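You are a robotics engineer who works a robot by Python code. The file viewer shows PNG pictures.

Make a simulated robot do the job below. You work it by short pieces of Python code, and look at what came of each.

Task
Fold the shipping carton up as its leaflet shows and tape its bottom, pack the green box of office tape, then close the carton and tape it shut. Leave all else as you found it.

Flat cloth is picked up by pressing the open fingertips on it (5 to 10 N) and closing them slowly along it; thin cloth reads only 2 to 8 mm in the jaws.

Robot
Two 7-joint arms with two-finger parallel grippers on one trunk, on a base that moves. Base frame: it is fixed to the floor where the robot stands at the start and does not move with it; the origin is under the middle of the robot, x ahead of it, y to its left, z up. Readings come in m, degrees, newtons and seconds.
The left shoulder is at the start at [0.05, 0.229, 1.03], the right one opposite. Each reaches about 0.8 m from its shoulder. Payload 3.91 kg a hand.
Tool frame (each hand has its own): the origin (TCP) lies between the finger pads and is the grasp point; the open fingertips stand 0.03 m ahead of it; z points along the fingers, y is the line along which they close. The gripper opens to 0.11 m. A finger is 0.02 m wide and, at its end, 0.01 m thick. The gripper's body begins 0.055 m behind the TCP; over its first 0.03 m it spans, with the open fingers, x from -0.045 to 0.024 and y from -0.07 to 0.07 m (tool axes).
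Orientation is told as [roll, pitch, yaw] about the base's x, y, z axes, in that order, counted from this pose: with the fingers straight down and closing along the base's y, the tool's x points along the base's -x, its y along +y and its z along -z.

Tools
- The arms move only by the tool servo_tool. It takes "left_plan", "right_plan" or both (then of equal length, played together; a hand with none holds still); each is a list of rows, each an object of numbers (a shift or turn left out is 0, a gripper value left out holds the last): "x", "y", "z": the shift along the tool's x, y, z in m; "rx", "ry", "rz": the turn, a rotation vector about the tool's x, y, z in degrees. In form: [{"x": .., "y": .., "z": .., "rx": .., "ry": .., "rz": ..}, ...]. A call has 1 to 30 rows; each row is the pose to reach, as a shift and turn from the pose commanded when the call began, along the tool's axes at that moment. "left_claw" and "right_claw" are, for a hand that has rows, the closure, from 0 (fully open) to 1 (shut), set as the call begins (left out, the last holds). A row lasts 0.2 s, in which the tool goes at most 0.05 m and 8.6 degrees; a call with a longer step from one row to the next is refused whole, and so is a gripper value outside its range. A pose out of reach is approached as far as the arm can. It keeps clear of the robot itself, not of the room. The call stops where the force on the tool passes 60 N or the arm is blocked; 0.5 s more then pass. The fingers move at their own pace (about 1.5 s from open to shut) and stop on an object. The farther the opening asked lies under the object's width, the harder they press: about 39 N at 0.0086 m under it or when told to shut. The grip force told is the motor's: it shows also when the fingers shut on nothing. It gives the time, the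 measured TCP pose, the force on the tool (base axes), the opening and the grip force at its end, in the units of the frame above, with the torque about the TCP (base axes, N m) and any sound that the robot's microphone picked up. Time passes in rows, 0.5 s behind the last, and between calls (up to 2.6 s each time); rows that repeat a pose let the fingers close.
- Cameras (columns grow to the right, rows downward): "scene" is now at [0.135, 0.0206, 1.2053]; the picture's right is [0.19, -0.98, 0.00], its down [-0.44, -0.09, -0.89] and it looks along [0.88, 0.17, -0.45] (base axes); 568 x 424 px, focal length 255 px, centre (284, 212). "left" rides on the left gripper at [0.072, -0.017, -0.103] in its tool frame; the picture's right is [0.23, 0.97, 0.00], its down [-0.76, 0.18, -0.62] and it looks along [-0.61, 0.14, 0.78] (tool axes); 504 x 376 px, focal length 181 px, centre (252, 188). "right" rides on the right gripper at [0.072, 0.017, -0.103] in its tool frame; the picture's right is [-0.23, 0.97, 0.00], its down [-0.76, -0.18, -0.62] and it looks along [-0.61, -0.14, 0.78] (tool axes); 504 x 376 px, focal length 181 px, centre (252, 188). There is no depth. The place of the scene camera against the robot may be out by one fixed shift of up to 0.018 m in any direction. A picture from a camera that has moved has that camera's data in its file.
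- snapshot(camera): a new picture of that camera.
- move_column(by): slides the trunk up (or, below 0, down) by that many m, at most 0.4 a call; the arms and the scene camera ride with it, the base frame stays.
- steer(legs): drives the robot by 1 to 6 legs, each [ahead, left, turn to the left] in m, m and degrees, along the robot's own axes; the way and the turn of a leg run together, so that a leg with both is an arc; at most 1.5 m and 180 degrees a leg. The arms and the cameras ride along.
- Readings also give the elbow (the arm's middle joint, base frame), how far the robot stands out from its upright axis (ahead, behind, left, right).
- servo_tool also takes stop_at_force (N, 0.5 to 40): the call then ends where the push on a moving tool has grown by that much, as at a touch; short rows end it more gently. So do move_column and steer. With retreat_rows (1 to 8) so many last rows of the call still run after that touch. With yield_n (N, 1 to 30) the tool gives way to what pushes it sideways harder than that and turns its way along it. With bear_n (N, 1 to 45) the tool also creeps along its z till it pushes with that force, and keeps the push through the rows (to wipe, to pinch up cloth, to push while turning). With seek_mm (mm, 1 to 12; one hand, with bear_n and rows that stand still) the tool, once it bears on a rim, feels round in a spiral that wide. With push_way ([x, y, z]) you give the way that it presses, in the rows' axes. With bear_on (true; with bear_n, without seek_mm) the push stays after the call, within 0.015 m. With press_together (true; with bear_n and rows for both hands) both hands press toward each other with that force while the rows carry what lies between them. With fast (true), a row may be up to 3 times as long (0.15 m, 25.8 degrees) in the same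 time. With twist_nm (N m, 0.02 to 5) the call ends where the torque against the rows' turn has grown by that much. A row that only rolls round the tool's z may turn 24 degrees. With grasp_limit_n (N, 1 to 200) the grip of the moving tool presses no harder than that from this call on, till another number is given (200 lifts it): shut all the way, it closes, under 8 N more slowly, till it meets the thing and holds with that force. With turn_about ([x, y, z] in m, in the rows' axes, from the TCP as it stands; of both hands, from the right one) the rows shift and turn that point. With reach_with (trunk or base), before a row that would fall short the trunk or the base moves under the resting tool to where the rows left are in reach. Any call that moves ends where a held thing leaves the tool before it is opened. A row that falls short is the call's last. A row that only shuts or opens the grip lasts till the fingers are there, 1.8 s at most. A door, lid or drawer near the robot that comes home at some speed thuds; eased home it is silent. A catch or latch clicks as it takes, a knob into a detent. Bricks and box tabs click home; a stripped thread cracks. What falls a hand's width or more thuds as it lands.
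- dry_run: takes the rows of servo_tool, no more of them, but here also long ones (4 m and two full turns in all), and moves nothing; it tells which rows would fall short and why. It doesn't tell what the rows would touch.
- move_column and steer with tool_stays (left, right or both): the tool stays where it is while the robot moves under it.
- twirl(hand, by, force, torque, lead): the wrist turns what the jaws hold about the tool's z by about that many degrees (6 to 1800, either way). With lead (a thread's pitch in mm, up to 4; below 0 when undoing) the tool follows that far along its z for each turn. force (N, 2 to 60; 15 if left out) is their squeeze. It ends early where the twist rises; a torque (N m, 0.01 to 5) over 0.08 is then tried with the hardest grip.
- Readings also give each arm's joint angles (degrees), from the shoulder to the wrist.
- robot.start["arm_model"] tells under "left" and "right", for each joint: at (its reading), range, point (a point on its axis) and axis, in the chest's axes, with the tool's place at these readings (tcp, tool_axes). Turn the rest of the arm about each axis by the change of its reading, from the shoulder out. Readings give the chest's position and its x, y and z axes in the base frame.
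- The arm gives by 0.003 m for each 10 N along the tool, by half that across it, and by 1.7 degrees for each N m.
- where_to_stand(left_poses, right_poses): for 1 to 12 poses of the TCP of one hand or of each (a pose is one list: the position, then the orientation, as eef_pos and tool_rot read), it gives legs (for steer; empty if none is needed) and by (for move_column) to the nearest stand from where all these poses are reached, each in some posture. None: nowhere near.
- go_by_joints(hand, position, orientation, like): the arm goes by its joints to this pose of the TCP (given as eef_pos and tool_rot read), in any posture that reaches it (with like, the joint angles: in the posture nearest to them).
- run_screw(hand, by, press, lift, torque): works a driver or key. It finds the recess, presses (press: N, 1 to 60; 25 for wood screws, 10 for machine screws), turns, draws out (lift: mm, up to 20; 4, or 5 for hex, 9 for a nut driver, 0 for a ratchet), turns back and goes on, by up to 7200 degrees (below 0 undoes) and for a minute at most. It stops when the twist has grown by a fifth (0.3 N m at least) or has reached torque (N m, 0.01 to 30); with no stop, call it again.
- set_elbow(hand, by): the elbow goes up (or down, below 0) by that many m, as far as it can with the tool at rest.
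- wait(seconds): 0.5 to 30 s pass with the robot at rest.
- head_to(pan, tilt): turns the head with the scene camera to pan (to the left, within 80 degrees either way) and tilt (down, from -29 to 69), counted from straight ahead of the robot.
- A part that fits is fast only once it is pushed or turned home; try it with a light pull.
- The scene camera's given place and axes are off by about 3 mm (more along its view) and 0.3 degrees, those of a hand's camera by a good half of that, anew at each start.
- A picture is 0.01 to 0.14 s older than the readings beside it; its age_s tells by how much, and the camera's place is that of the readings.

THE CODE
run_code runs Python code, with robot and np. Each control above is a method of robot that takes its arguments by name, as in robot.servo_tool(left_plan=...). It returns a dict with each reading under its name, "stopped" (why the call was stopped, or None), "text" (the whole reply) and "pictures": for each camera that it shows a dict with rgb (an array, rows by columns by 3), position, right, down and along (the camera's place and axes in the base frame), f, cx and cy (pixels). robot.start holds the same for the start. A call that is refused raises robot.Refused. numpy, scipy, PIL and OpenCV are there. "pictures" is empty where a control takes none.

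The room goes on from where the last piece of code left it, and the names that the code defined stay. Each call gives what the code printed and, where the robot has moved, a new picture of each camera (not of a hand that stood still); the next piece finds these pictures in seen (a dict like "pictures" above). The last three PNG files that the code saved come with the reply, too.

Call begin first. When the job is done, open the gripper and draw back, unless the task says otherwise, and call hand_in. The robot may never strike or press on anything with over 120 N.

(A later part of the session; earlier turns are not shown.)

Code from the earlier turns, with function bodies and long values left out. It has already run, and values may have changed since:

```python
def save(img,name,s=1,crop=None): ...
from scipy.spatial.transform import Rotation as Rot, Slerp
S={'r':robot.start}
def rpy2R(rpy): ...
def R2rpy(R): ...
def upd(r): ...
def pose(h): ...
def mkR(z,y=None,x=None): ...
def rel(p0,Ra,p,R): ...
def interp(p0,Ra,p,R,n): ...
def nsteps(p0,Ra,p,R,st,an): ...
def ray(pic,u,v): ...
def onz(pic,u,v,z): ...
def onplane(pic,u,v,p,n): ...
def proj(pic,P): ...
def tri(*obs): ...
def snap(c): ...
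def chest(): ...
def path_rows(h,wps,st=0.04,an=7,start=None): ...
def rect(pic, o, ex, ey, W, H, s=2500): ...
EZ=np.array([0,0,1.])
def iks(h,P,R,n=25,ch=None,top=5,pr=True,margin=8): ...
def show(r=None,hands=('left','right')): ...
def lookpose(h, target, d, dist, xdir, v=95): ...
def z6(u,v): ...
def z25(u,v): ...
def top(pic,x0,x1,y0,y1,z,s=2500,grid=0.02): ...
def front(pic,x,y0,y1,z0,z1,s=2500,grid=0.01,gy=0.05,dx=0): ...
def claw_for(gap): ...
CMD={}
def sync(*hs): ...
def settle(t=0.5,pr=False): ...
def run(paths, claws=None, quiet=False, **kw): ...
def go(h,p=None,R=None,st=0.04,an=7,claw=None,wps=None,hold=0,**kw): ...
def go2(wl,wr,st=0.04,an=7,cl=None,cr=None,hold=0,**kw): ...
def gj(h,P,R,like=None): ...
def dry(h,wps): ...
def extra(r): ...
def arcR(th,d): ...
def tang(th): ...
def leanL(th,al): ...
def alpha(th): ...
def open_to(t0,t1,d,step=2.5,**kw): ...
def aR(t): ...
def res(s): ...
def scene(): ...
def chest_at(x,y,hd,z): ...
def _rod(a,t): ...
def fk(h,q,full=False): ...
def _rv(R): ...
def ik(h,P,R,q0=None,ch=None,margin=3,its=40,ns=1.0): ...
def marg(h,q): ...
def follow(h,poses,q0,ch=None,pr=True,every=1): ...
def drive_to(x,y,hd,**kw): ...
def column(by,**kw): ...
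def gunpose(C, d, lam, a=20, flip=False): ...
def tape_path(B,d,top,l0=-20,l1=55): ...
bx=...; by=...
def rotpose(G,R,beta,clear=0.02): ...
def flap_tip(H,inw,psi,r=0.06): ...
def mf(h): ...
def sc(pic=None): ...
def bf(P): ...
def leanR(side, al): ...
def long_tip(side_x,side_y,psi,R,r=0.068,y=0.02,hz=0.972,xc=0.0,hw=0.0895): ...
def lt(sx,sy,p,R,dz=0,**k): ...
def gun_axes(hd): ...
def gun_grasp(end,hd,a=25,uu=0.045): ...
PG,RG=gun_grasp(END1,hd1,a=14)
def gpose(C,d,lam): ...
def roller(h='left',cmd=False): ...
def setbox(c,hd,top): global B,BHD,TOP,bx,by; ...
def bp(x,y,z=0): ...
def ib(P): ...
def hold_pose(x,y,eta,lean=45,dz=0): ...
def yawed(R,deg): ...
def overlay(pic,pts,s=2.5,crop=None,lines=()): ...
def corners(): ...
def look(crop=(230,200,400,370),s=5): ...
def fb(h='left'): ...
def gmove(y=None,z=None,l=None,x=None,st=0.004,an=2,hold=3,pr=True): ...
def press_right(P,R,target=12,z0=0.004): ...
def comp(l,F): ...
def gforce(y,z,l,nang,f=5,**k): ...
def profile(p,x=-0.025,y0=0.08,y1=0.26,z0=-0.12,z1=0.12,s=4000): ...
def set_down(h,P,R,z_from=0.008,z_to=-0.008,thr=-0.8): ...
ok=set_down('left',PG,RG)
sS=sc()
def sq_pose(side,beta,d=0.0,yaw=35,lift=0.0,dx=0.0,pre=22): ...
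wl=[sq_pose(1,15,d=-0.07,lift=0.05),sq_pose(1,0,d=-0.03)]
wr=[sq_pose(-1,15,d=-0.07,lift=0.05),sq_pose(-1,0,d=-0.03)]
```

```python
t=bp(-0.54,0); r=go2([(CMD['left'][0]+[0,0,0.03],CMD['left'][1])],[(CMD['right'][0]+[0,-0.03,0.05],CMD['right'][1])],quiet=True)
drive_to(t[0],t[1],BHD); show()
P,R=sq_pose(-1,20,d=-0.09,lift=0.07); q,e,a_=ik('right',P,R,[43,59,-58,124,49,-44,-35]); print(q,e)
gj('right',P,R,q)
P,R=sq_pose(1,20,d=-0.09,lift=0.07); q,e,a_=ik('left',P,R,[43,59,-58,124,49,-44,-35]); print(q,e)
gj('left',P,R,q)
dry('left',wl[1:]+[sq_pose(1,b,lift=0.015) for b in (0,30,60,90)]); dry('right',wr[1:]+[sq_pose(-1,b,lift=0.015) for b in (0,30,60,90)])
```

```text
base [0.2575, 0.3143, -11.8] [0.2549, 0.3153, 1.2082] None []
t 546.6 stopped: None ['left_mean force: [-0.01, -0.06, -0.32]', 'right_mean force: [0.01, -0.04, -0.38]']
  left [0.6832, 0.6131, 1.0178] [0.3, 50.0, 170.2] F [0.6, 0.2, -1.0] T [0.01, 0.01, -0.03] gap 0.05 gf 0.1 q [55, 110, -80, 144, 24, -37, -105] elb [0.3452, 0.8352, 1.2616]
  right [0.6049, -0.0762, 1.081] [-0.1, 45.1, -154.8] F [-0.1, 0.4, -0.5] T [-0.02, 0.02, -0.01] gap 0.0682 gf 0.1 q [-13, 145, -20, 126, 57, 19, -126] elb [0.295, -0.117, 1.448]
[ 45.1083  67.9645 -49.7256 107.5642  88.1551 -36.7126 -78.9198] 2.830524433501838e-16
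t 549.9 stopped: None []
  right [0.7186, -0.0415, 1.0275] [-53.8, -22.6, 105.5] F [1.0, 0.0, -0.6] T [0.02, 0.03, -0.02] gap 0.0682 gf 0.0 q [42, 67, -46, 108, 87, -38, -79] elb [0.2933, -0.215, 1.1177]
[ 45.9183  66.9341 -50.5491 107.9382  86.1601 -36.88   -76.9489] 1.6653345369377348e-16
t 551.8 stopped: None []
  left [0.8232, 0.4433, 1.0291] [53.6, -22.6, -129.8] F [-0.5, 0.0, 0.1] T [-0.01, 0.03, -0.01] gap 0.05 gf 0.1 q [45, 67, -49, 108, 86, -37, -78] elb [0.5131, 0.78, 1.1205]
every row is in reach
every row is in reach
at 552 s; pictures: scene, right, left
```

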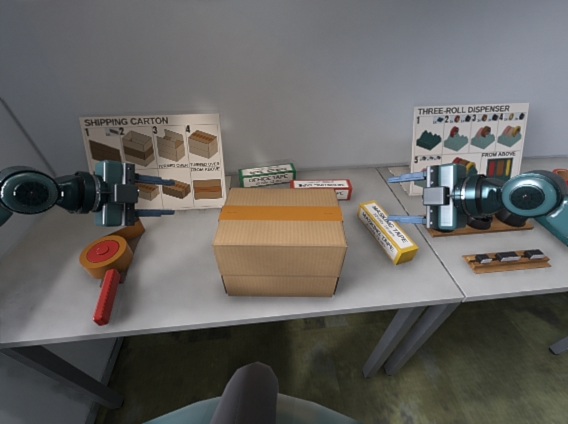

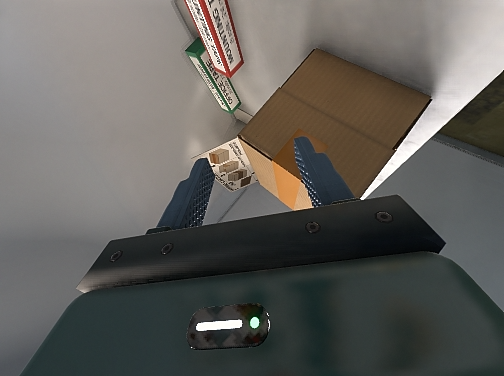

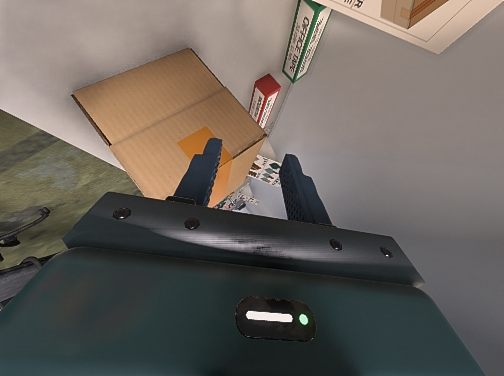

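```python
r=go2([sq_pose(1,5,d=-0.04,lift=0.01),sq_pose(1,0,d=-0.012)],[sq_pose(-1,5,d=-0.04,lift=0.01),sq_pose(-1,0,d=-0.012)],st=0.015,an=4,cl=claw_for(0.05),cr=claw_for(0.05),hold=2)
d=-0.012
while d<0.014:
    d+=0.002; go2([sq_pose(1,0,d=d)],[sq_pose(-1,0,d=d)],st=0.002,hold=3,quiet=True)
    fl,fr=mf('left')@by,mf('right')@by; print(round(d,3),round(fl,1),round(fr,1))
    if min(fl,-fr)>8: break
DSQ=d
```

```text
t 554.3 stopped: None ['left_mean force: [0.16, -0.08, 0.18]', 'right_mean force: [-0.02, -0.15, -0.31]']
  left [0.8025, 0.3684, 0.9302] [71.6, -12.5, -135.0] F [0.3, 0.5, -0.3] T [0.01, -0.01, 0.0] gap 0.05 gf 0.1 q [21, 49, -43, 106, 39, -16, -66] elb [0.488, 0.7304, 1.013]
  right [0.73, 0.0376, 0.9301] [-71.7, -12.2, 110.7] F [0.4, 0.2, 0.2] T [-0.01, 0.0, 0.04] gap 0.05 gf 0.1 q [20, 50, -42, 106, 42, -15, -68] elb [0.2914, -0.1614, 1.0169]
   off cmd right [-1.8  1.7  0.3]
-0.01 -0.1 0.1
-0.008 -0.2 0.0
-0.006 0.1 0.1
-0.004 0.0 0.3
-0.002 0.5 -0.0
0.0 1.9 -2.5
0.002 6.5 -7.1
0.004 9.3 -9.4
at 563 s; pictures: scene, right, left
```

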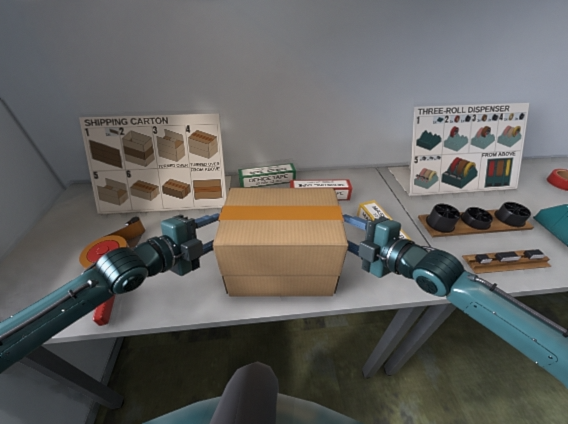

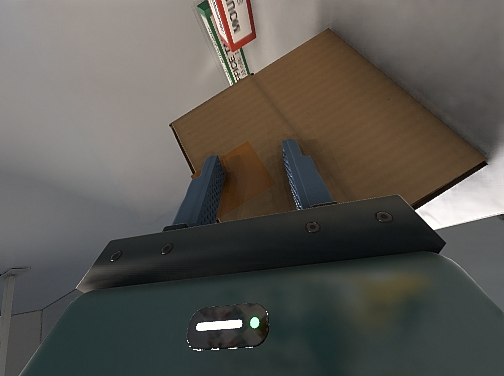

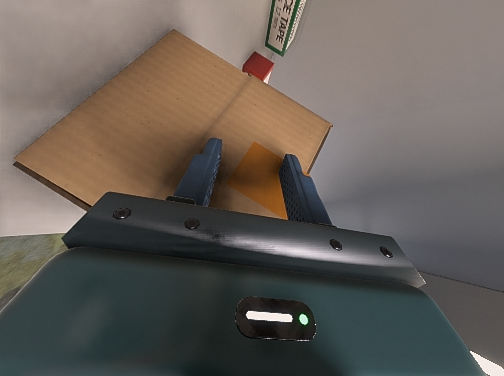

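```python
DSQ=0.005
def sqgo(bs,lift=0.02,dx=0.0,**k):
    return go2([sq_pose(1,b,d=DSQ,lift=lift,dx=dx*b/90) for b in bs],[sq_pose(-1,b,d=DSQ,lift=lift,dx=dx*b/90) for b in bs],st=0.006,an=3,hold=3,**k)
r=sqgo([0]); 
if min(mf('left')@by,-mf('right')@by)>5: r=sqgo([8,16,24,32,45],dx=0.035)
```

```text
t 564.0 stopped: None ['left_mean force: [2.86, 12.1, -0.18]', 'right_mean force: [-2.53, -11.56, -0.14]']
  left [0.8013, 0.3562, 0.9489] [71.3, -12.1, -134.2] F [2.1, 12.3, 0.0] T [0.08, -0.02, 0.21] gap 0.05 gf 0.1 q [21, 47, -41, 109, 36, -21, -64] elb [0.4901, 0.7234, 1.0084]
  right [0.7338, 0.0478, 0.9485] [-71.5, -12.1, 110.1] F [-2.0, -11.4, 0.5] T [0.02, 0.0, -0.27] gap 0.05 gf 0.1 q [20, 48, -39, 109, 38, -21, -66] elb [0.2958, -0.1527, 1.0121]
   off cmd left [ 2.   5.3 -0.9]
   off cmd right [-1.5 -4.7 -1.3]
t 568.1 stopped: None ['left_mean force: [2.32, 10.64, -0.11]', 'right_mean force: [-2.33, -10.53, 0.3]']
  left [0.8292, 0.3503, 0.9828] [26.9, -31.0, -117.2] F [2.5, 9.4, -0.3] T [0.29, -0.07, -0.2] gap 0.05 gf 0.0 q [51, 42, -48, 92, 78, -66, -62] elb [0.5864, 0.6771, 1.0687]
  right [0.7623, 0.0413, 0.9833] [-27.2, -31.2, 93.4] F [-2.3, -10.3, -0.4] T [-0.3, 0.07, 0.19] gap 0.05 gf 0.3 q [51, 43, -47, 92, 79, -66, -64] elb [0.4034, -0.1553, 1.0681]
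   off cmd left [ 2.6  5.3 -0.2]
   off cmd right [-0.3 -5.3  0.3]
at 568 s; pictures: scene, right, left
```

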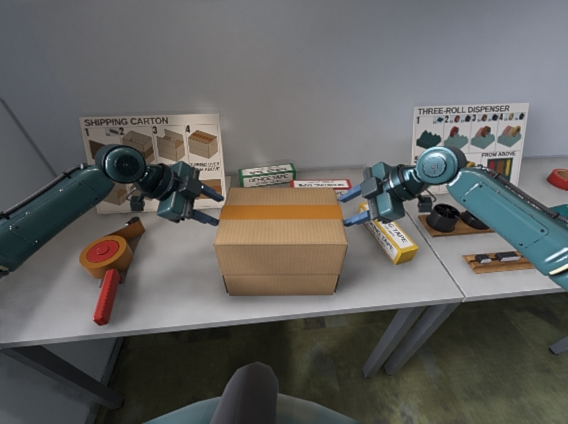

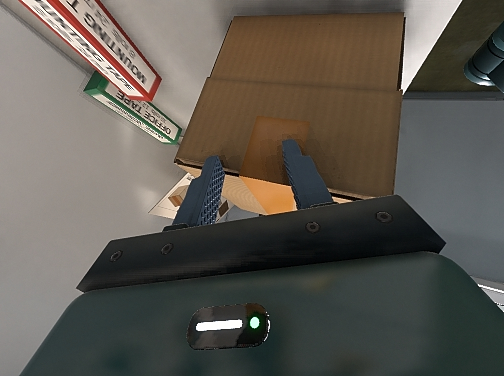

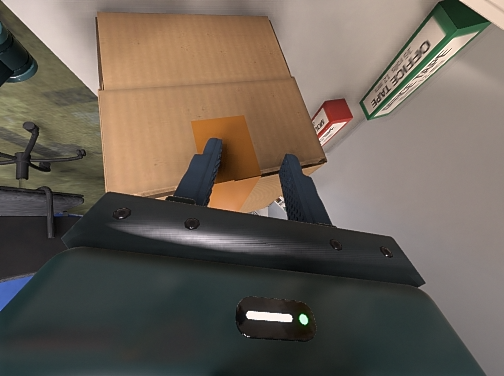

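```python
r=go2([sq_pose(1,45,d=-0.01,lift=0.02,dx=0.017),sq_pose(1,60,d=-0.06,lift=0.08,dx=0.0)],[sq_pose(-1,45,d=-0.01,lift=0.02,dx=0.017),sq_pose(-1,60,d=-0.04,lift=0.12,dx=0.0)],st=0.006,hold=1,quiet=True)
def fric_test(h,P,R,dirv,f=6):
    go(h,P+[0,0,0.03],R,st=0.02,an=5,hold=1,quiet=True); dz=0.006
    while dz>-0.012:
        go(h,P+[0,0,dz],R,st=0.005,hold=3,quiet=True)
        if mf(h)[2]>f: break
        dz-=0.002
    print('pressed',dz,fb(h) if h=='right' else mf(h))
    for s in (0.002,0.005):
        go(h,P+[0,0,dz]+s*dirv,R,st=0.001,hold=2,quiet=True); print('  slide',s,fb(h) if h=='right' else mf(h),S['r'][h+'_contact_force'])
    go(h,P+[0,0,dz],R,st=0.001,hold=2,quiet=True); print('  back',fb(h) if h=='right' else mf(h))
    go(h,P+[0,0,0.03],R,st=0.005,quiet=True)
Rf=mkR(-EZ,x=-by)
go('right',bp(-0.03,-0.10,0.09),Rf,st=0.02,an=5,claw=1,quiet=True)
fric_test('right',bp(-0.055,-0.04,0.03),Rf,by)
```

```text
pressed -0.004 [-0.0621 -1.1894  7.71  ]
  slide 0.002 [-0.4006 -3.0927  7.77  ] [-1.1, -2.5, 8.4]
  slide 0.005 [ 0.1966 -3.5885  8.14  ] [-0.8, -3.8, 7.9]
  back [-0.0128  2.0632  5.37  ]
at 588 s; pictures: scene, right, left
```

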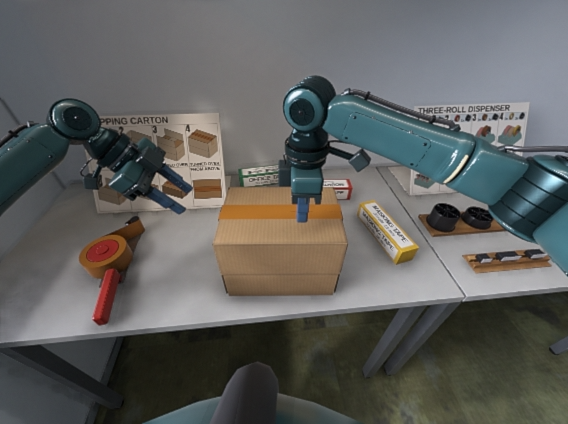

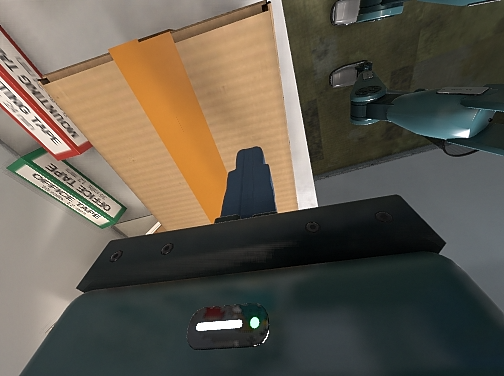

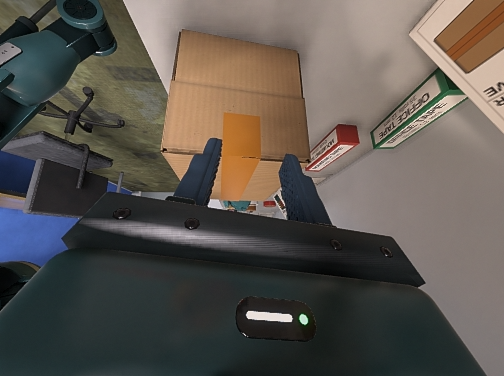

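```python
def edge_pose(Q,R):
    s=1 if R[2,0]<0 else -1   # which x side is lower
    return np.array(Q)-0.03*R[:,2]-s*0.008*R[:,0]
Ra_=leanR(-1,30)   # camera side (+x) low
Ra_=mkR(-np.cos(.52)*EZ+np.sin(.52)*by,x=-by)
print('+x edge, shut'); fric_test('right',edge_pose(bp(-0.055,-0.04,0),Ra_),Ra_,by)
Rb_=mkR(-np.cos(.52)*EZ-np.sin(.52)*by,x=-by)
print('-x edge, shut'); fric_test('right',edge_pose(bp(-0.055,-0.08,0),Rb_),Rb_,by)
```

```text
+x edge, shut
pressed -0.004 [-0.6776  1.3479  6.59  ]
  slide 0.002 [-0.6969 -1.5198  7.14  ] [-1.6, -1.3, 7.3]
  slide 0.005 [-0.0368 -2.309   7.46  ] [-0.6, -1.6, 7.8]
  back [0.1562 2.8971 6.32  ]
-x edge, shut
pressed -0.004 [-0.3226 -0.9282  7.86  ]
  slide 0.002 [ 0.0177 -2.9928  5.83  ] [-0.6, -2.7, 6.7]
  slide 0.005 [ 0.3362 -2.904   8.02  ] [0.4, -2.6, 7.3]
  back [0.1681 2.0304 6.59  ]
at 616 s; pictures: scene, right
```

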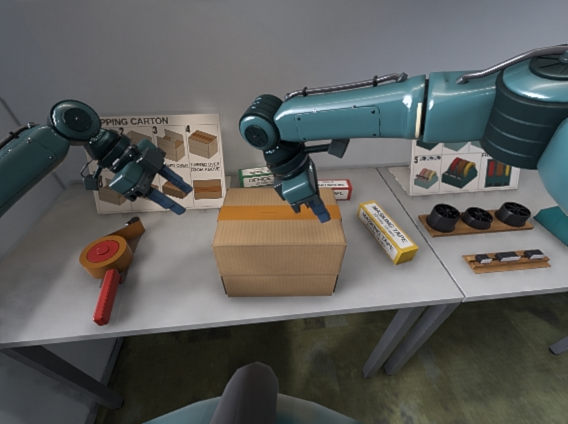

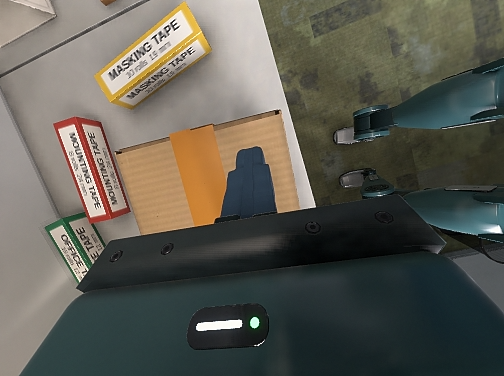

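```python
go('right',bp(-0.05,-0.06,0.10),Rf,st=0.02,an=5,quiet=True)
for lean,claw in ((45,1),(45,claw_for(0.05)),(25,claw_for(0.05))):
    P,R=hold_pose(-0.06,-0.03,15,lean=lean)
    r=go('right',P+[0,0,0.05],R,st=0.02,an=6,claw=claw,hold=4,quiet=True)
    print('lean',lean,'claw',claw,S['r']['right_joint angles']); fric_test('right',P,R,by)
```

```text
lean 45 claw 1 [109.6, 26.7, -114.4, 122.9, 47.8, -65.3, -83.1]
pressed -0.004 [0.0908 0.1013 7.01  ]
  slide 0.002 [0.1858 0.0398 7.69  ] [1.0, 0.1, 6.4]
  slide 0.005 [-0.0552  0.0189  8.03  ] [0.6, -0.5, 7.0]
  back [-0.0049  0.0705  7.73  ]
lean 45 claw 0.5454545454545454 [110.2, 26.6, -114.6, 122.8, 48.2, -65.0, -83.0]
pressed -0.004 [0.1187 0.0664 8.11  ]
  slide 0.002 [-0.1676 -0.22    7.01  ] [0.2, -0.4, 7.8]
  slide 0.005 [-0.139   0.2668  7.02  ] [-0.4, -0.4, 6.9]
  back [ 0.5539 -0.0551  7.14  ]
lean 25 claw 0.5454545454545454 [111.9, 23.5, -111.2, 108.5, 80.7, -63.7, -106.7]
pressed -0.006 [-0.2332 -1.2977  7.83  ]
  slide 0.002 [-0.4103 -3.8107  9.9   ] [-0.7, -4.7, 10.5]
  slide 0.005 [-0.5249 -3.8966  9.82  ] [-1.1, -3.6, 9.9]
  back [-0.2727  3.562   8.51  ]
at 665 s; pictures: scene, right
```

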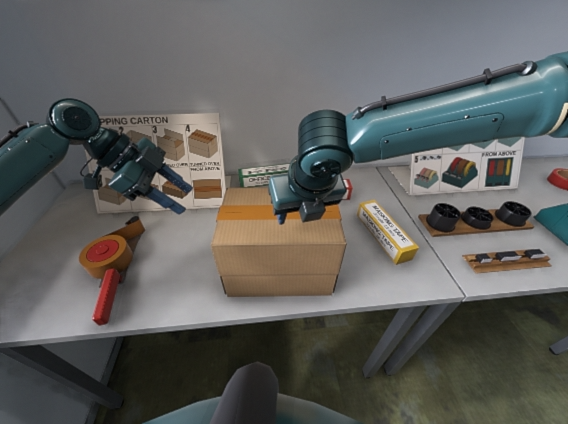

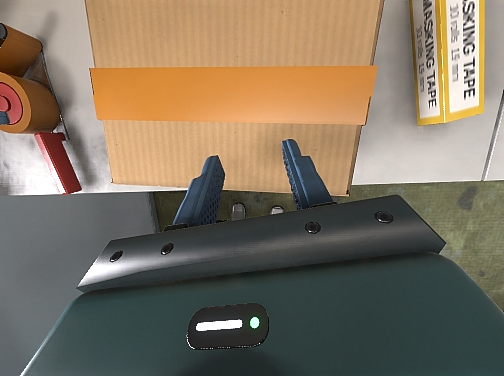

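```python
sR=seen['right']; cs=[ib(onz(sR,u,v,TOP)) for u,v in ((111,184),(348,194),(91,68),(376,66),(97,120),(363,125))]; print(np.round(cs,4))
def sq_pose(side,beta,d=0.0,yaw=65,lift=0.0,dx=0.0,pre=0):
    a=np.radians(yaw); R=Rot.from_rotvec(by*np.radians(pre)).as_matrix()@mkR(np.cos(a)*bx-side*np.sin(a)*by,x=-side*by)
    p=side*by*(0.133-d)-0.03*R[:,2]-0.008*R[:,0]
    Rb=Rot.from_rotvec(by*np.radians(beta)).as_matrix(); b=np.radians(beta)
    c=bp(dx,0,0); c[2]=0.78+0.1425*np.cos(b)+0.091*np.sin(b)+lift
    return c+Rb@p,Rb@R
for pre in (0,20):
  for q0 in ([60,50,-60,80,130,-70,100],[60,50,-60,80,130,-70,-170],[60,50,-60,80,-50,70,-80]):
    print(pre,q0); follow('left',[sq_pose(1,b,lift=0.015,pre=pre,dx=0.035*b/90) for b in (90,60,30,0)]+[sq_pose(1,0,d=-0.06,pre=pre)],q0)
```

```text
[[-0.0967  0.1343  0.    ]
 [-0.0874 -0.1259  0.    ]
 [ 0.0206  0.1383  0.    ]
 [ 0.0279 -0.1287  0.    ]
 [-0.0278  0.14    0.    ]
 [-0.0205 -0.1275  0.    ]]
0 [60, 50, -60, 80, 130, -70, 100]
   [ 50  23 -39  40 109 -83  83] m32 e0 a0 elb [0.6  0.59 1.03] wr [0.89 0.52 0.97]
   [ 38  32 -30  71 107 -68  73] m46 e0 a0 elb [0.56 0.65 1.01] wr [0.84 0.53 1.02]
   [ 26  31 -19  82 106 -60  46] m54 e0 a0 elb [0.52 0.65 0.97] wr [0.79 0.54 1.01]
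   [ 18  21  -8  78 111 -62   4] m44 e0 a0 elb [0.48 0.61 0.94] wr [0.77 0.54 0.94]
   [ 19  23  -2  70 113 -71   0] m43 e0 a0 elb [0.48 0.63 0.94] wr [0.78 0.6  0.92]
0 [60, 50, -60, 80, 130, -70, -170]
   [   6   39  -12   81  100  -76 -169] m3 e207 a107 elb [0.44 0.71 0.97] wr [0.72 0.64 0.91]
   [  -8   50  -12   91   99  -59 -169] m3 e297 a132 elb [0.39 0.76 1.  ] wr [0.66 0.67 0.91]
   [ -24   75  -19  107   93  -20 -169] m3 e337 a137 elb [0.4  0.82 1.12] wr [0.59 0.69 0.94]
   [  14   19   -3   80  -75   63 -169] m3 e22 a7 elb [0.46 0.61 0.93] wr [0.75 0.55 0.93]
   [  16    3   24   73  -96   89 -169] m3 e56 a12 elb [0.46 0.53 0.91] wr [0.75 0.59 0.89]
0 [60, 50, -60, 80, -50, 70, -80]
   [  57   28  -61   40  -50   76 -100] m38 e0 a0 elb [0.61 0.6  1.06] wr [0.89 0.52 0.97]
   [  48   41  -53   71  -54   57 -113] m58 e0 a0 elb [0.58 0.68 1.05] wr [0.84 0.53 1.02]
   [  34   42  -39   82  -55   48 -141] m31 e0 a0 elb [0.54 0.69 1.02] wr [0.79 0.54 1.01]
   [  15    7    9   79  -88   76 -169] m3 e25 a6 elb [0.46 0.55 0.92] wr [0.76 0.54 0.92]
   [  14   10   13   73  -85   81 -169] m3 e55 a12 elb [0.45 0.57 0.92] wr [0.75 0.59 0.89]
20 [60, 50, -60, 80, 130, -70, 100]
   [ 60  15 -42  17 109 -95  91] m15 e6 a0 elb [0.63 0.54 1.07] wr [0.91 0.51 0.97]
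   [ 45  30 -34  63 108 -77  89] m37 e0 a0 elb [0.58 0.63 1.02] wr [0.86 0.52 1.03]
   [ 33  34 -25  80 105 -65  68] m50 e0 a0 elb [0.54 0.66 0.99] wr [0.81 0.54 1.03]
   [ 20  27 -14  82 107 -59  30] m50 e0 a0 elb [0.49 0.64 0.95] wr [0.78 0.54 0.97]
   [ 20  29  -8  74 110 -68  24] m46 e0 a0 elb [0.49 0.65 0.96] wr [0.79 0.6  0.95]
20 [60, 50, -60, 80, 130, -70, -170]
   [  13   33  -12   74  100  -84 -169] m3 e179 a89 elb [0.46 0.68 0.96] wr [0.75 0.62 0.9 ]
   [   2   39  -12   84  100  -75 -169] m3 e248 a116 elb [0.42 0.71 0.97] wr [0.7  0.64 0.9 ]
   [ -14   51   -9   95   97  -58 -169] m3 e317 a139 elb [0.37 0.77 1.01] wr [0.64 0.68 0.91]
   [ -16   76  -29  113   66   -7 -169] m3 e257 a114 elb [0.41 0.82 1.12] wr [0.58 0.65 0.94]
   [  30   46  -40   74  -38   52 -169] m3 e0 a0 elb [0.52 0.71 1.02] wr [0.79 0.6  0.95]
20 [60, 50, -60, 80, -50, 70, -80]
   [ 63  17 -64  17 -49  92 -90] m15 e6 a0 elb [0.63 0.54 1.08] wr [0.91 0.51 0.97]
   [ 55  38 -59  63 -52  67 -97] m48 e0 a0 elb [0.6  0.66 1.07] wr [0.86 0.52 1.03]
   [  43   45  -49   80  -55   52 -119] m52 e0 a0 elb [0.56 0.7  1.05] wr [0.81 0.54 1.03]
   [  26   38  -32   82  -55   48 -156] m15 e0 a0 elb [0.51 0.68 0.99] wr [0.78 0.54 0.97]
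   [  23   38  -23   74  -55   59 -161] m10 e0 a0 elb [0.5  0.69 0.99] wr [0.79 0.6  0.95]
at 665 s; pictures: none, as the robot has not moved
```

```python
setbox(bp(0,0.0056),BHD+1.6,TOP)
r=go('right',CMD['right'][0]+[0,0,0.06]-0.17*by,st=0.03,quiet=True)
for h,s in(('right',-1),('left',1)):
    P,R=sq_pose(s,15,d=-0.09,lift=0.10); q,e,a_=ik(h,P,R,[35,40,-25,80,106,-62,30]); print(q,e)
    gj(h,P,R,q)
r=go2([sq_pose(1,5,d=-0.04,lift=0.01),sq_pose(1,0,d=-0.012)],[sq_pose(-1,5,d=-0.04,lift=0.01),sq_pose(-1,0,d=-0.012)],st=0.015,an=4,cl=claw_for(0.05),cr=claw_for(0.05),hold=2)
d=-0.008
while d<0.014:
    d+=0.002; go2([sq_pose(1,0,d=d)],[sq_pose(-1,0,d=d)],st=0.002,hold=3,quiet=True)
    fl,fr=mf('left')@by,mf('right')@by; print(round(d,3),round(fl,1),round(fr,1))
    if min(fl,-fr)>8: break
DSQ=d
r=sqgo([0])
```

```text
[ 26.1801  34.637   -2.8566  82.3563 111.0959 -72.6468  35.0275] 6.206335383118183e-17
t 670.4 stopped: None []
  right [0.7352, -0.0454, 1.042] [83.6, 13.8, -36.3] F [-0.1, 0.8, 0.6] T [0.01, -0.04, -0.04] gap 0.0499 gf 0.1 q [30, 48, -21, 82, 130, -61, 27] elb [0.3295, -0.1646, 1.0297]
[ 21.1605  35.6675  -0.5265  88.2375 110.3145 -68.7995  37.3072] 2.0770370905276122e-16
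t 672.7 stopped: None []
  left [0.8261, 0.4539, 1.0421] [-83.5, 13.6, 15.4] F [-0.4, 0.2, 0.1] T [0.0, 0.0, 0.0] gap 0.05 gf 0.1 q [24, 50, -18, 88, 128, -56, 30] elb [0.495, 0.7343, 1.026]
t 675.3 stopped: None ['left_mean force: [0.05, 0.1, 0.18]', 'right_mean force: [-0.22, -0.11, -0.45]']
  left [0.8122, 0.3763, 0.9225] [-90.2, -0.1, 14.5] F [1.1, -0.2, 0.7] T [-0.03, -0.01, 0.03] gap 0.05 gf 0.0 q [17, 29, -17, 77, 124, -56, -3] elb [0.4792, 0.6528, 0.9541]
  right [0.7492, 0.0313, 0.9211] [90.1, 0.0, -35.4] F [-0.3, 0.6, 0.3] T [-0.01, 0.02, 0.01] gap 0.0499 gf 0.0 q [22, 29, -19, 72, 126, -60, -5] elb [0.3425, -0.0822, 0.9594]
   off cmd right [ 0.4 -0.4 -1.4]
-0.006 -0.1 -0.0
-0.004 -0.2 -0.0
-0.002 -0.0 -0.1
0.0 2.5 -2.7
0.002 5.9 -5.9
0.004 10.2 -9.5
t 683.5 stopped: None ['left_mean force: [1.93, 9.82, -1.33]', 'right_mean force: [-1.85, -9.7, -0.2]']
  left [0.8125, 0.367, 0.9416] [-89.8, 0.1, 14.8] F [1.3, 9.2, -0.1] T [0.1, 0.01, 0.05] gap 0.0496 gf 0.0 q [18, 31, -19, 82, 124, -52, 1] elb [0.4831, 0.6566, 0.9573]
  right [0.751, 0.0429, 0.944] [90.0, 0.1, -35.8] F [-1.1, -9.2, -0.3] T [0.13, 0.01, -0.01] gap 0.0499 gf 0.1 q [21, 30, -20, 76, 124, -56, 0] elb [0.341, -0.0885, 0.9622]
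   off cmd left [ 2.7  5.7 -0.9]
   off cmd right [-0.7 -4.6  1.5]
at 684 s; pictures: scene, right, left
```

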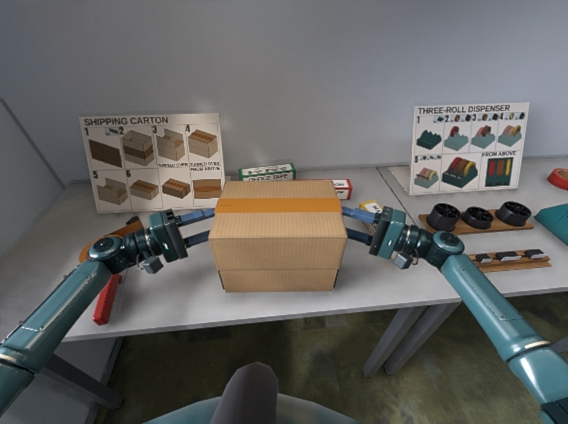

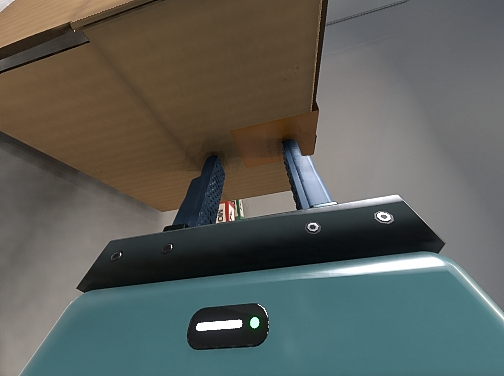

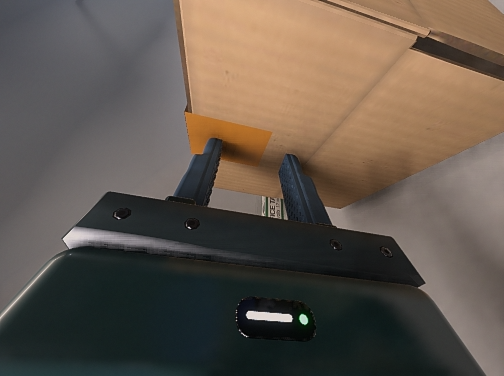

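```python
r=sqgo([8,16,24,32,45],dx=0.02)
save(snap('left'),'a.png',1.5)
if min(mf('left')@by,-mf('right')@by)>5 and mf('left')[2]+mf('right')[2]<-0.7: r=sqgo([55,65,75,82,90],dx=0.02)
```

```text
t 687.6 stopped: None ['left_mean force: [1.8, 9.71, -0.89]', 'right_mean force: [-1.3, -9.71, -0.86]']
  left [0.8241, 0.3651, 0.9692] [-66.6, 39.7, 23.5] F [0.9, 9.6, -1.1] T [0.07, -0.03, 0.01] gap 0.05 gf 0.3 q [35, 43, -38, 84, 118, -52, 60] elb [0.5378, 0.6972, 1.026]
  right [0.7619, 0.0414, 0.969] [66.8, 39.8, -44.5] F [-1.2, -9.5, -0.7] T [-0.01, -0.03, -0.07] gap 0.0499 gf 0.1 q [38, 41, -38, 79, 118, -56, 58] elb [0.3753, -0.1426, 1.027]
   off cmd left [2.9 5.9 0.3]
   off cmd right [-1.2 -4.   0.1]
t 692.1 stopped: None ['left_mean force: [1.47, 9.11, -0.78]', 'right_mean force: [-1.81, -8.81, -0.82]']
  left [0.8354, 0.3615, 0.896] [0.1, 64.5, 79.8] F [1.4, 9.0, -1.3] T [0.08, -0.09, -0.1] gap 0.05 gf 0.1 q [48, 32, -50, 53, 120, -74, 87] elb [0.5912, 0.6337, 1.0398]
  right [0.7739, 0.0382, 0.8955] [0.2, 64.5, -100.6] F [-1.7, -10.2, -0.9] T [-0.06, 0.05, 0.11] gap 0.0495 gf 0.5 q [52, 28, -50, 45, 119, -79, 83] elb [0.4511, -0.0964, 1.0433]
   off cmd left [ 0.6  4.9 -0.4]
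   off cmd right [-2.8 -4.6 -0.9]
at 692 s; pictures: scene, right, left, a.png
```

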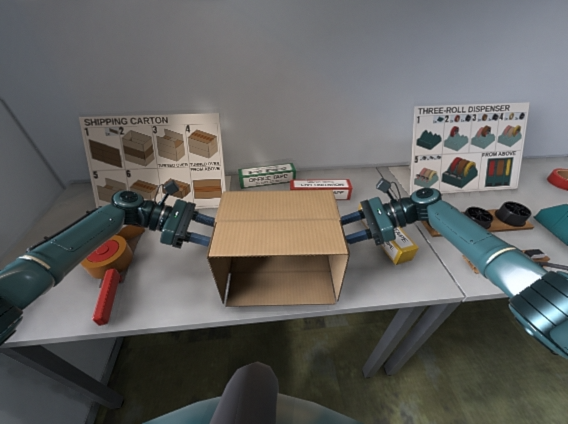

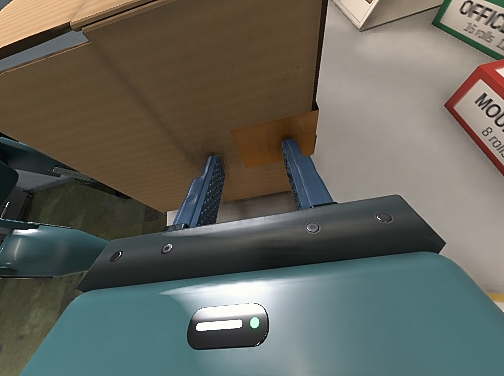

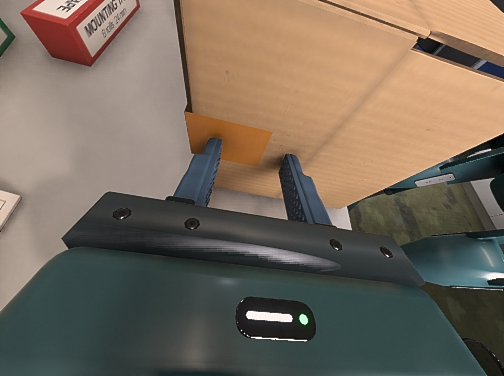

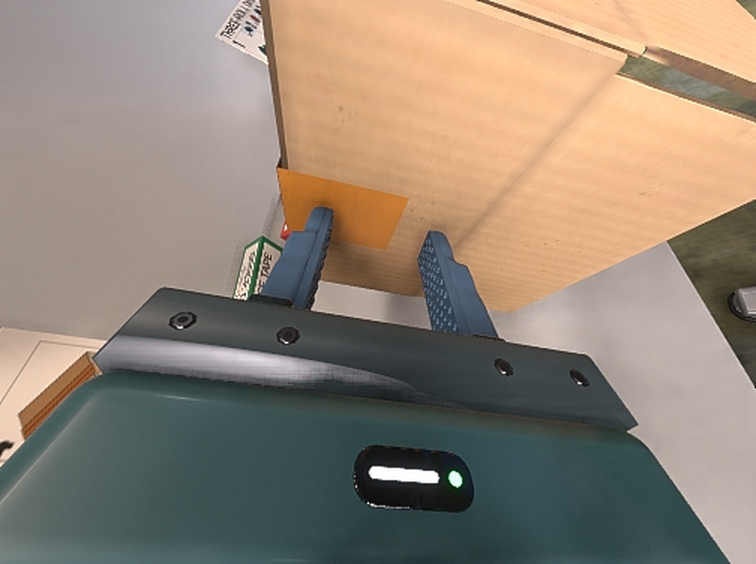

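```python
r=sqgo([90],lift=0.005,dx=0.02,quiet=True); lf=0.005
while lf>-0.01:
    lf-=0.002; sqgo([90],lift=lf,dx=0.02,quiet=True); fz=mf('left')[2]+mf('right')[2]; print(round(lf,3),round(fz,2))
    if fz>0: break
if fz>-0.5:
    r=go2([sq_pose(1,90,d=-0.012,lift=lf,dx=0.02),sq_pose(1,90,d=-0.04,lift=0.04,dx=0.01),sq_pose(1,60,d=-0.06,lift=0.08,dx=-0.06)],[sq_pose(-1,90,d=-0.012,lift=lf,dx=0.02),sq_pose(-1,90,d=-0.04,lift=0.04,dx=0.01),sq_pose(-1,60,d=-0.06,lift=0.08,dx=-0.06)],st=0.008,hold=1)
```

```text
0.003 3.04
t 699.9 stopped: None []
  left [0.7658, 0.4338, 1.0145] [-53.7, 51.8, 32.6] F [-0.9, -0.1, -0.1] T [0.03, 0.02, 0.02] gap 0.05 gf 0.0 q [30, 60, -34, 98, 127, -57, 77] elb [0.5014, 0.7654, 1.0758]
  right [0.6833, -0.005, 1.0155] [53.9, 51.7, -53.2] F [-0.8, 0.4, -0.1] T [0.02, -0.01, 0.0] gap 0.0495 gf 0.1 q [35, 58, -36, 93, 128, -62, 74] elb [0.314, -0.192, 1.0744]
at 700 s; pictures: scene, right, left
```

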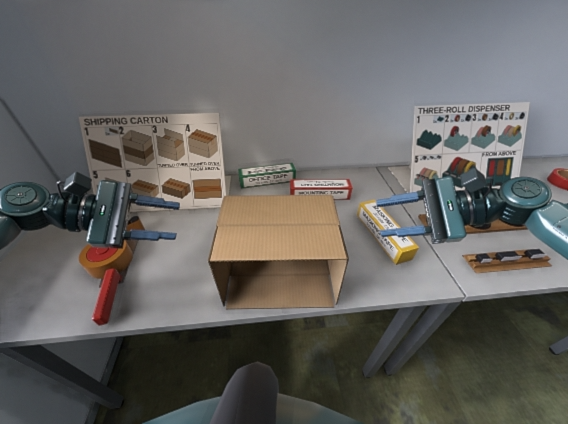

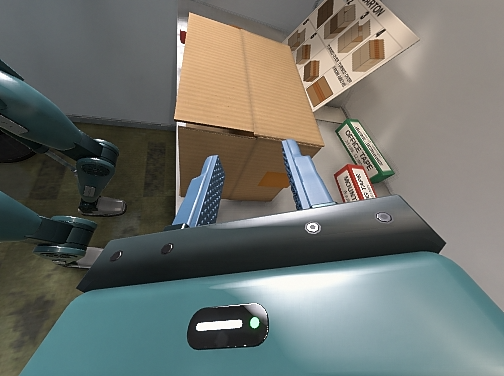

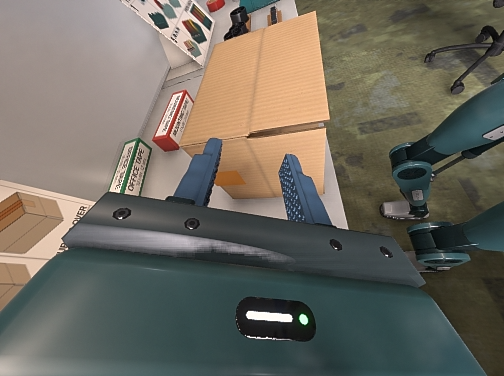

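```python
r=go2([(CMD['left'][0]+[0,0,0.05],CMD['left'][1])],[(CMD['right'][0]+[0,0,0.05],CMD['right'][1])],quiet=True)
t=bp(-0.1225-0.53,0); drive_to(t[0],t[1],BHD); column(-0.05)
Rg=rpy2R([0,60,180+BHD])
for h,s in(('left',1),('right',-1)):
    P=bp(-0.19,s*0.22); P[2]=1.0; q,e,a_=ik(h,P,Rg,[66,60,-80,135,15,-77,-97]); print(q,e,a_)
    gj(h,P,Rg,q)
Rg=rpy2R([0,82,180+BHD])
def at(x,y,z): P=bp(x,y); P[2]=z; return P
r=go2([(at(-0.185,0.1315,0.885),Rg)],[(at(-0.185,-0.1315,0.885),Rg)],st=0.025,hold=2,cl=claw_for(0.04),cr=claw_for(0.04))
```

```text
base [0.1477, 0.3213, -10.5] [0.1436, 0.3236, 1.2075] None []
chest [0.1451, 0.3231, 1.1603] None []
[  62.5361   64.172   -76.2068  138.0743   15.4138  -75.4576 -100.1131] 8.326672684688674e-17 4.5554081932737733e-14
t 708.6 stopped: None []
  left [0.638, 0.4548, 1.0001] [-0.6, 60.0, 168.6] F [0.5, 0.4, -0.1] T [-0.01, -0.01, 0.01] gap 0.05 gf 0.1 q [61, 64, -74, 138, 16, -76, -101] elb [0.4208, 0.7823, 1.0893]
[  62.7642   64.3859  -76.1226  137.957    15.7982  -75.0071 -100.3816] 2.2887833992611187e-16 2.2546218099006763e-14
t 712.7 stopped: None []
  right [0.5591, 0.0229, 1.002] [0.5, 60.0, 169.9] F [-0.5, 0.1, 0.0] T [0.03, 0.02, 0.01] gap 0.0495 gf 0.0 q [64, 64, -76, 138, 16, -76, -101] elb [0.2372, -0.2032, 1.0934]
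t 714.5 stopped: None ['left_mean force: [-0.06, -0.55, -0.16]', 'right_mean force: [0.33, 0.29, -0.53]']
  left [0.6272, 0.3642, 0.8846] [-1.1, 81.9, 168.5] F [-0.1, -0.4, -0.1] T [0.01, -0.01, -0.03] gap 0.0402 gf 0.0 q [42, 41, -89, 118, -40, -80, -82] elb [0.4291, 0.6943, 0.972]
  right [0.5792, 0.1078, 0.8851] [-0.3, 82.2, 169.4] F [0.0, -0.2, 0.1] T [0.02, 0.01, 0.01] gap 0.0399 gf 0.1 q [43, 41, -90, 118, -40, -80, -81] elb [0.2807, -0.1301, 0.9786]
   off cmd left [-0.9 -2.2 -0.4]
at 714 s; pictures: scene, right, left
```

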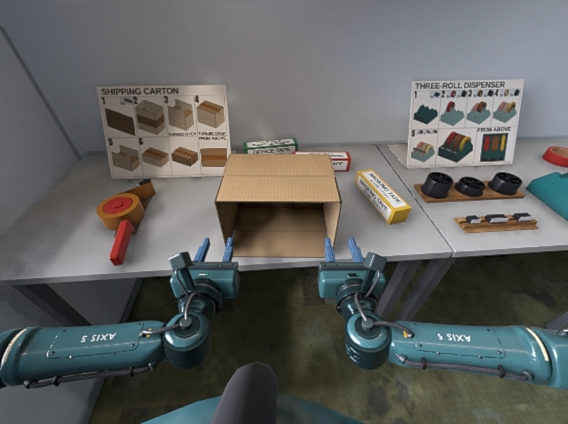

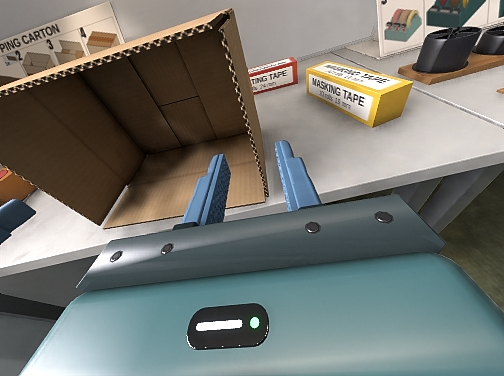

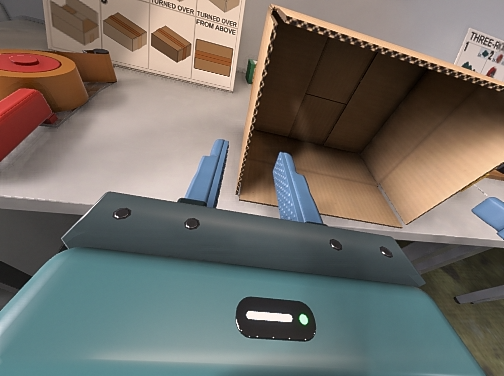

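```python
tL,tR=seen['left'],seen['right']
yl=ib(onplane(tL,253,110,bp(-0.1215,0),bx)); yr=ib(onplane(tR,247,110,bp(-0.1215,0),bx)); print(yl,yr, ib(onz(tL,239,200,0.783)), ib(onz(tR,266,202,0.783)))
GL=at(-0.089,0.1335,0.872); GR=at(-0.089,-0.1305,0.872)
r=go2([(GL-0.06*bx+[0,0,0.008],Rg),(GL,Rg)],[(GR-0.06*bx+[0,0,0.008],Rg),(GR,Rg)],st=0.012,hold=2,quiet=True)
r=go2([(GL,Rg)],[(GR,Rg)],hold=6,cl=1,cr=1)
def rotpose(G,R,beta,clear=0.02):
    b=np.radians(beta); Rb=Rot.from_rotvec(by*b).as_matrix()
    p=G.copy(); p[2]=0.78+0.162*np.sin(b)+0.092*np.cos(b)+clear; p+=bx*0.01*np.sin(b)
    return p,Rb@R
if 0.002<S['r']['left_finger_gap']<0.006 and 0.002<S['r']['right_finger_gap']<0.006:
    bs=[0,10,20,30,45,60,70,80,90]
    r=go2([rotpose(GL,Rg,b) for b in bs],[rotpose(GR,Rg,b) for b in bs],st=0.012,an=4,hold=2)
```

```text
[-0.1215  0.137  -0.071 ] [-0.1215 -0.1338 -0.07  ] [-0.1242  0.1281 -0.1915] [-0.1269 -0.1289 -0.1915]
t 719.1 stopped: None ['left_mean force: [-0.2, -0.75, 0.66]', 'right_mean force: [-0.14, 0.98, 0.0]']
  left [0.7213, 0.3511, 0.8725] [2.2, 81.8, 171.7] F [0.1, -0.4, 0.4] T [-0.24, 0.02, -0.09] gap 0.0026 gf 38.5 q [48, 36, -85, 99, -35, -66, -78] elb [0.4626, 0.6649, 0.9815]
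  right [0.6731, 0.0915, 0.8711] [2.3, 82.1, 172.3] F [-0.2, 1.2, -1.0] T [-0.2, 0.07, 0.03] gap 0.0029 gf 39.1 q [48, 35, -86, 99, -35, -66, -78] elb [0.3188, -0.1074, 0.9826]
   off cmd left [-1.6  0.2  0.5]
   off cmd right [-1.7  0.2 -0.9]
t 725.7 stopped: None ['left_mean force: [2.07, -1.33, -0.64]', 'right_mean force: [-1.86, 1.53, -0.83]']
  left [0.7334, 0.3491, 0.9614] [0.0, -8.1, 169.7] F [2.1, -1.2, -0.8] T [-0.1, 0.1, 0.3] gap 0.0026 gf 39.3 q [79, 16, -68, 56, 76, -106, -142] elb [0.5405, 0.5495, 1.1096]
  right [0.6854, 0.0888, 0.9627] [-0.3, -7.9, 170.1] F [-2.5, 1.1, -1.6] T [0.06, -0.08, 0.26] gap 0.0029 gf 38.8 q [79, 15, -68, 56, 76, -106, -143] elb [0.4346, -0.0286, 1.1068]
at 726 s; pictures: scene, right, left
```

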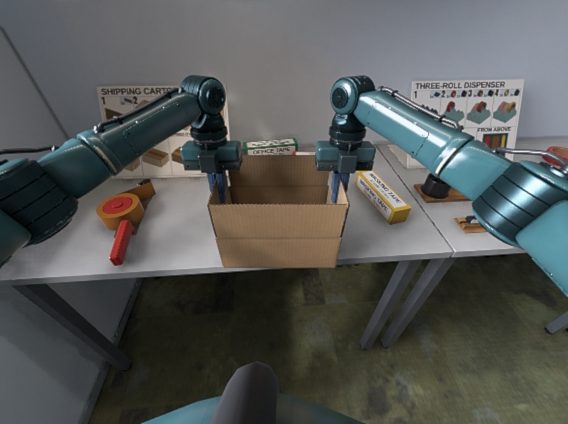

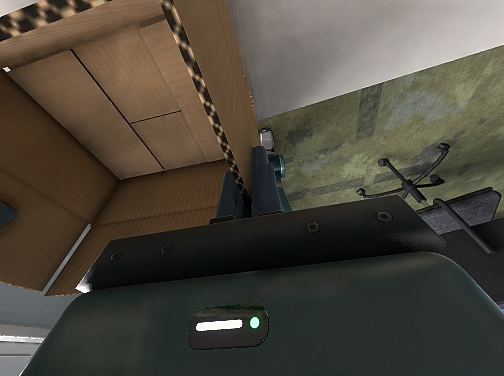

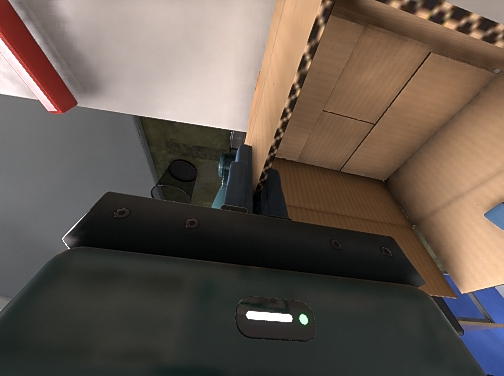

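```python
c=(pose('left')[0]+pose('right')[0])/2; x0,y0,h0=S['r']['robot x, y, heading']
off=Rot.from_rotvec([0,0,np.radians(-7-h0)]).as_matrix()@(c-[x0,y0,0])
drive_to(0.795-off[0],0.21-off[1],-7)
pl,Rl_=CMD['left']; pr_,Rr_=CMD['right']; print((pl+pr_)/2)
dz=-0.010
while dz>-0.032:
    go2([(pl+[0,0,dz],Rl_)],[(pr_+[0,0,dz],Rr_)],st=0.003,hold=3,quiet=True); fz=mf('left')[2]+mf('right')[2]; print(round(dz,3),round(fz,2),pose('left')[0][2])
    if fz>0.3: break
    dz-=0.002
```

```text
base [0.2263, 0.2747, -7.3] [0.227, 0.2788, 1.1562] None []
[0.7961 0.2089 0.9621]
-0.01 -1.58 0.9506
-0.012 -1.74 0.9494
-0.014 -1.14 0.9472
-0.016 -1.33 0.9462
-0.018 -1.1 0.9417
-0.02 -0.91 0.9411
-0.022 5.12 0.9411
at 735 s; pictures: scene, right, left
```

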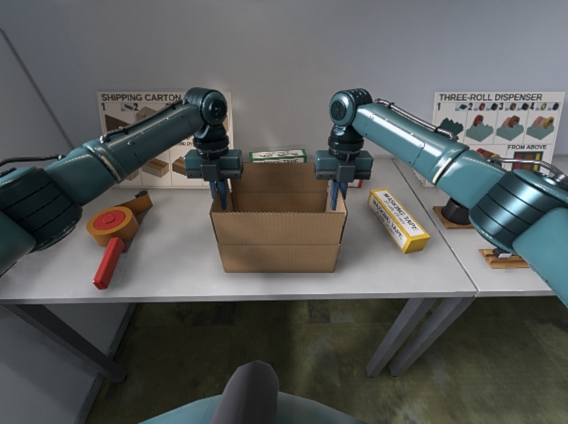

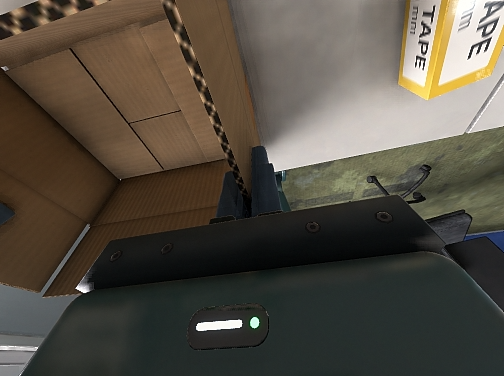

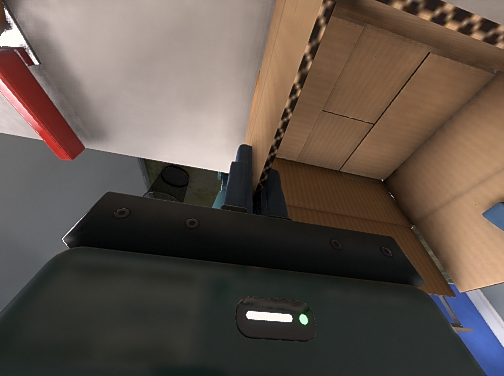

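```python
r=go2([(pl+[0,0,-0.02],Rl_)],[(pr_+[0,0,-0.02],Rr_)],hold=4,cl=claw_for(0.03),cr=claw_for(0.03),quiet=True)
dlr=pl-pr_; setbox((pl+pr_)/2,np.degrees(np.arctan2(dlr[1],dlr[0]))-90,0.883); print(B,BHD)
r=go2([(pl+[0,0,0.06],Rl_),(pl+[-0.08,0.12,0.14],rpy2R([0,10,173]))],[(pr_+[0,0,0.06],Rr_),(pr_+[-0.10,-0.15,0.14],rpy2R([0,10,173]))],st=0.015,quiet=True)
column(0.07); show()
print(S['r']['stands out'])
s2=scene(); save(s2,'a.png',6,(220,130,400,240))
r=robot.where_to_stand(left_poses=[[1.17,0.18,0.82,0,0,-90],[1.17,0.18,0.95,0,0,-90]]); print(r['text'])
r=robot.where_to_stand(right_poses=[[1.17,0.18,0.82,0,0,90],[1.17,0.18,0.95,0,0,90]]); print(r['text'])
```

```text
[0.7961 0.2089 0.883 ] -7.0980789839316
chest [0.2271, 0.2792, 1.2393] None []
t 742.6 stopped: None ['left_mean force: [0.04, -0.48, 0.02]', 'right_mean force: [-0.55, 0.34, 0.11]']
  left [0.7333, 0.4602, 1.1704] [0.0, 10.2, 172.9] F [0.3, -0.1, 0.5] T [0.0, 0.01, 0.04] gap 0.0296 gf 0.0 q [93, 51, -73, 102, 88, -103, -129] elb [0.5432, 0.7029, 1.2584]
  right [0.6794, -0.0711, 1.1726] [0.1, 10.0, 173.0] F [-0.4, 0.7, -0.9] T [0.01, -0.02, 0.01] gap 0.03 gf 0.1 q [93, 55, -72, 98, 88, -103, -138] elb [0.4095, -0.2184, 1.2565]
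[0.572, 0.295, 0.526, 0.541]
legs: [[0.225, 0.075, 0.0], [0.0, 0.0, -90.0]]
by: -0.1
legs: [[0.225, 0.0, 0.0], [0.0, 0.0, 90.0]]
by: -0.1
at 743 s; pictures: scene, right, left, a.png
```

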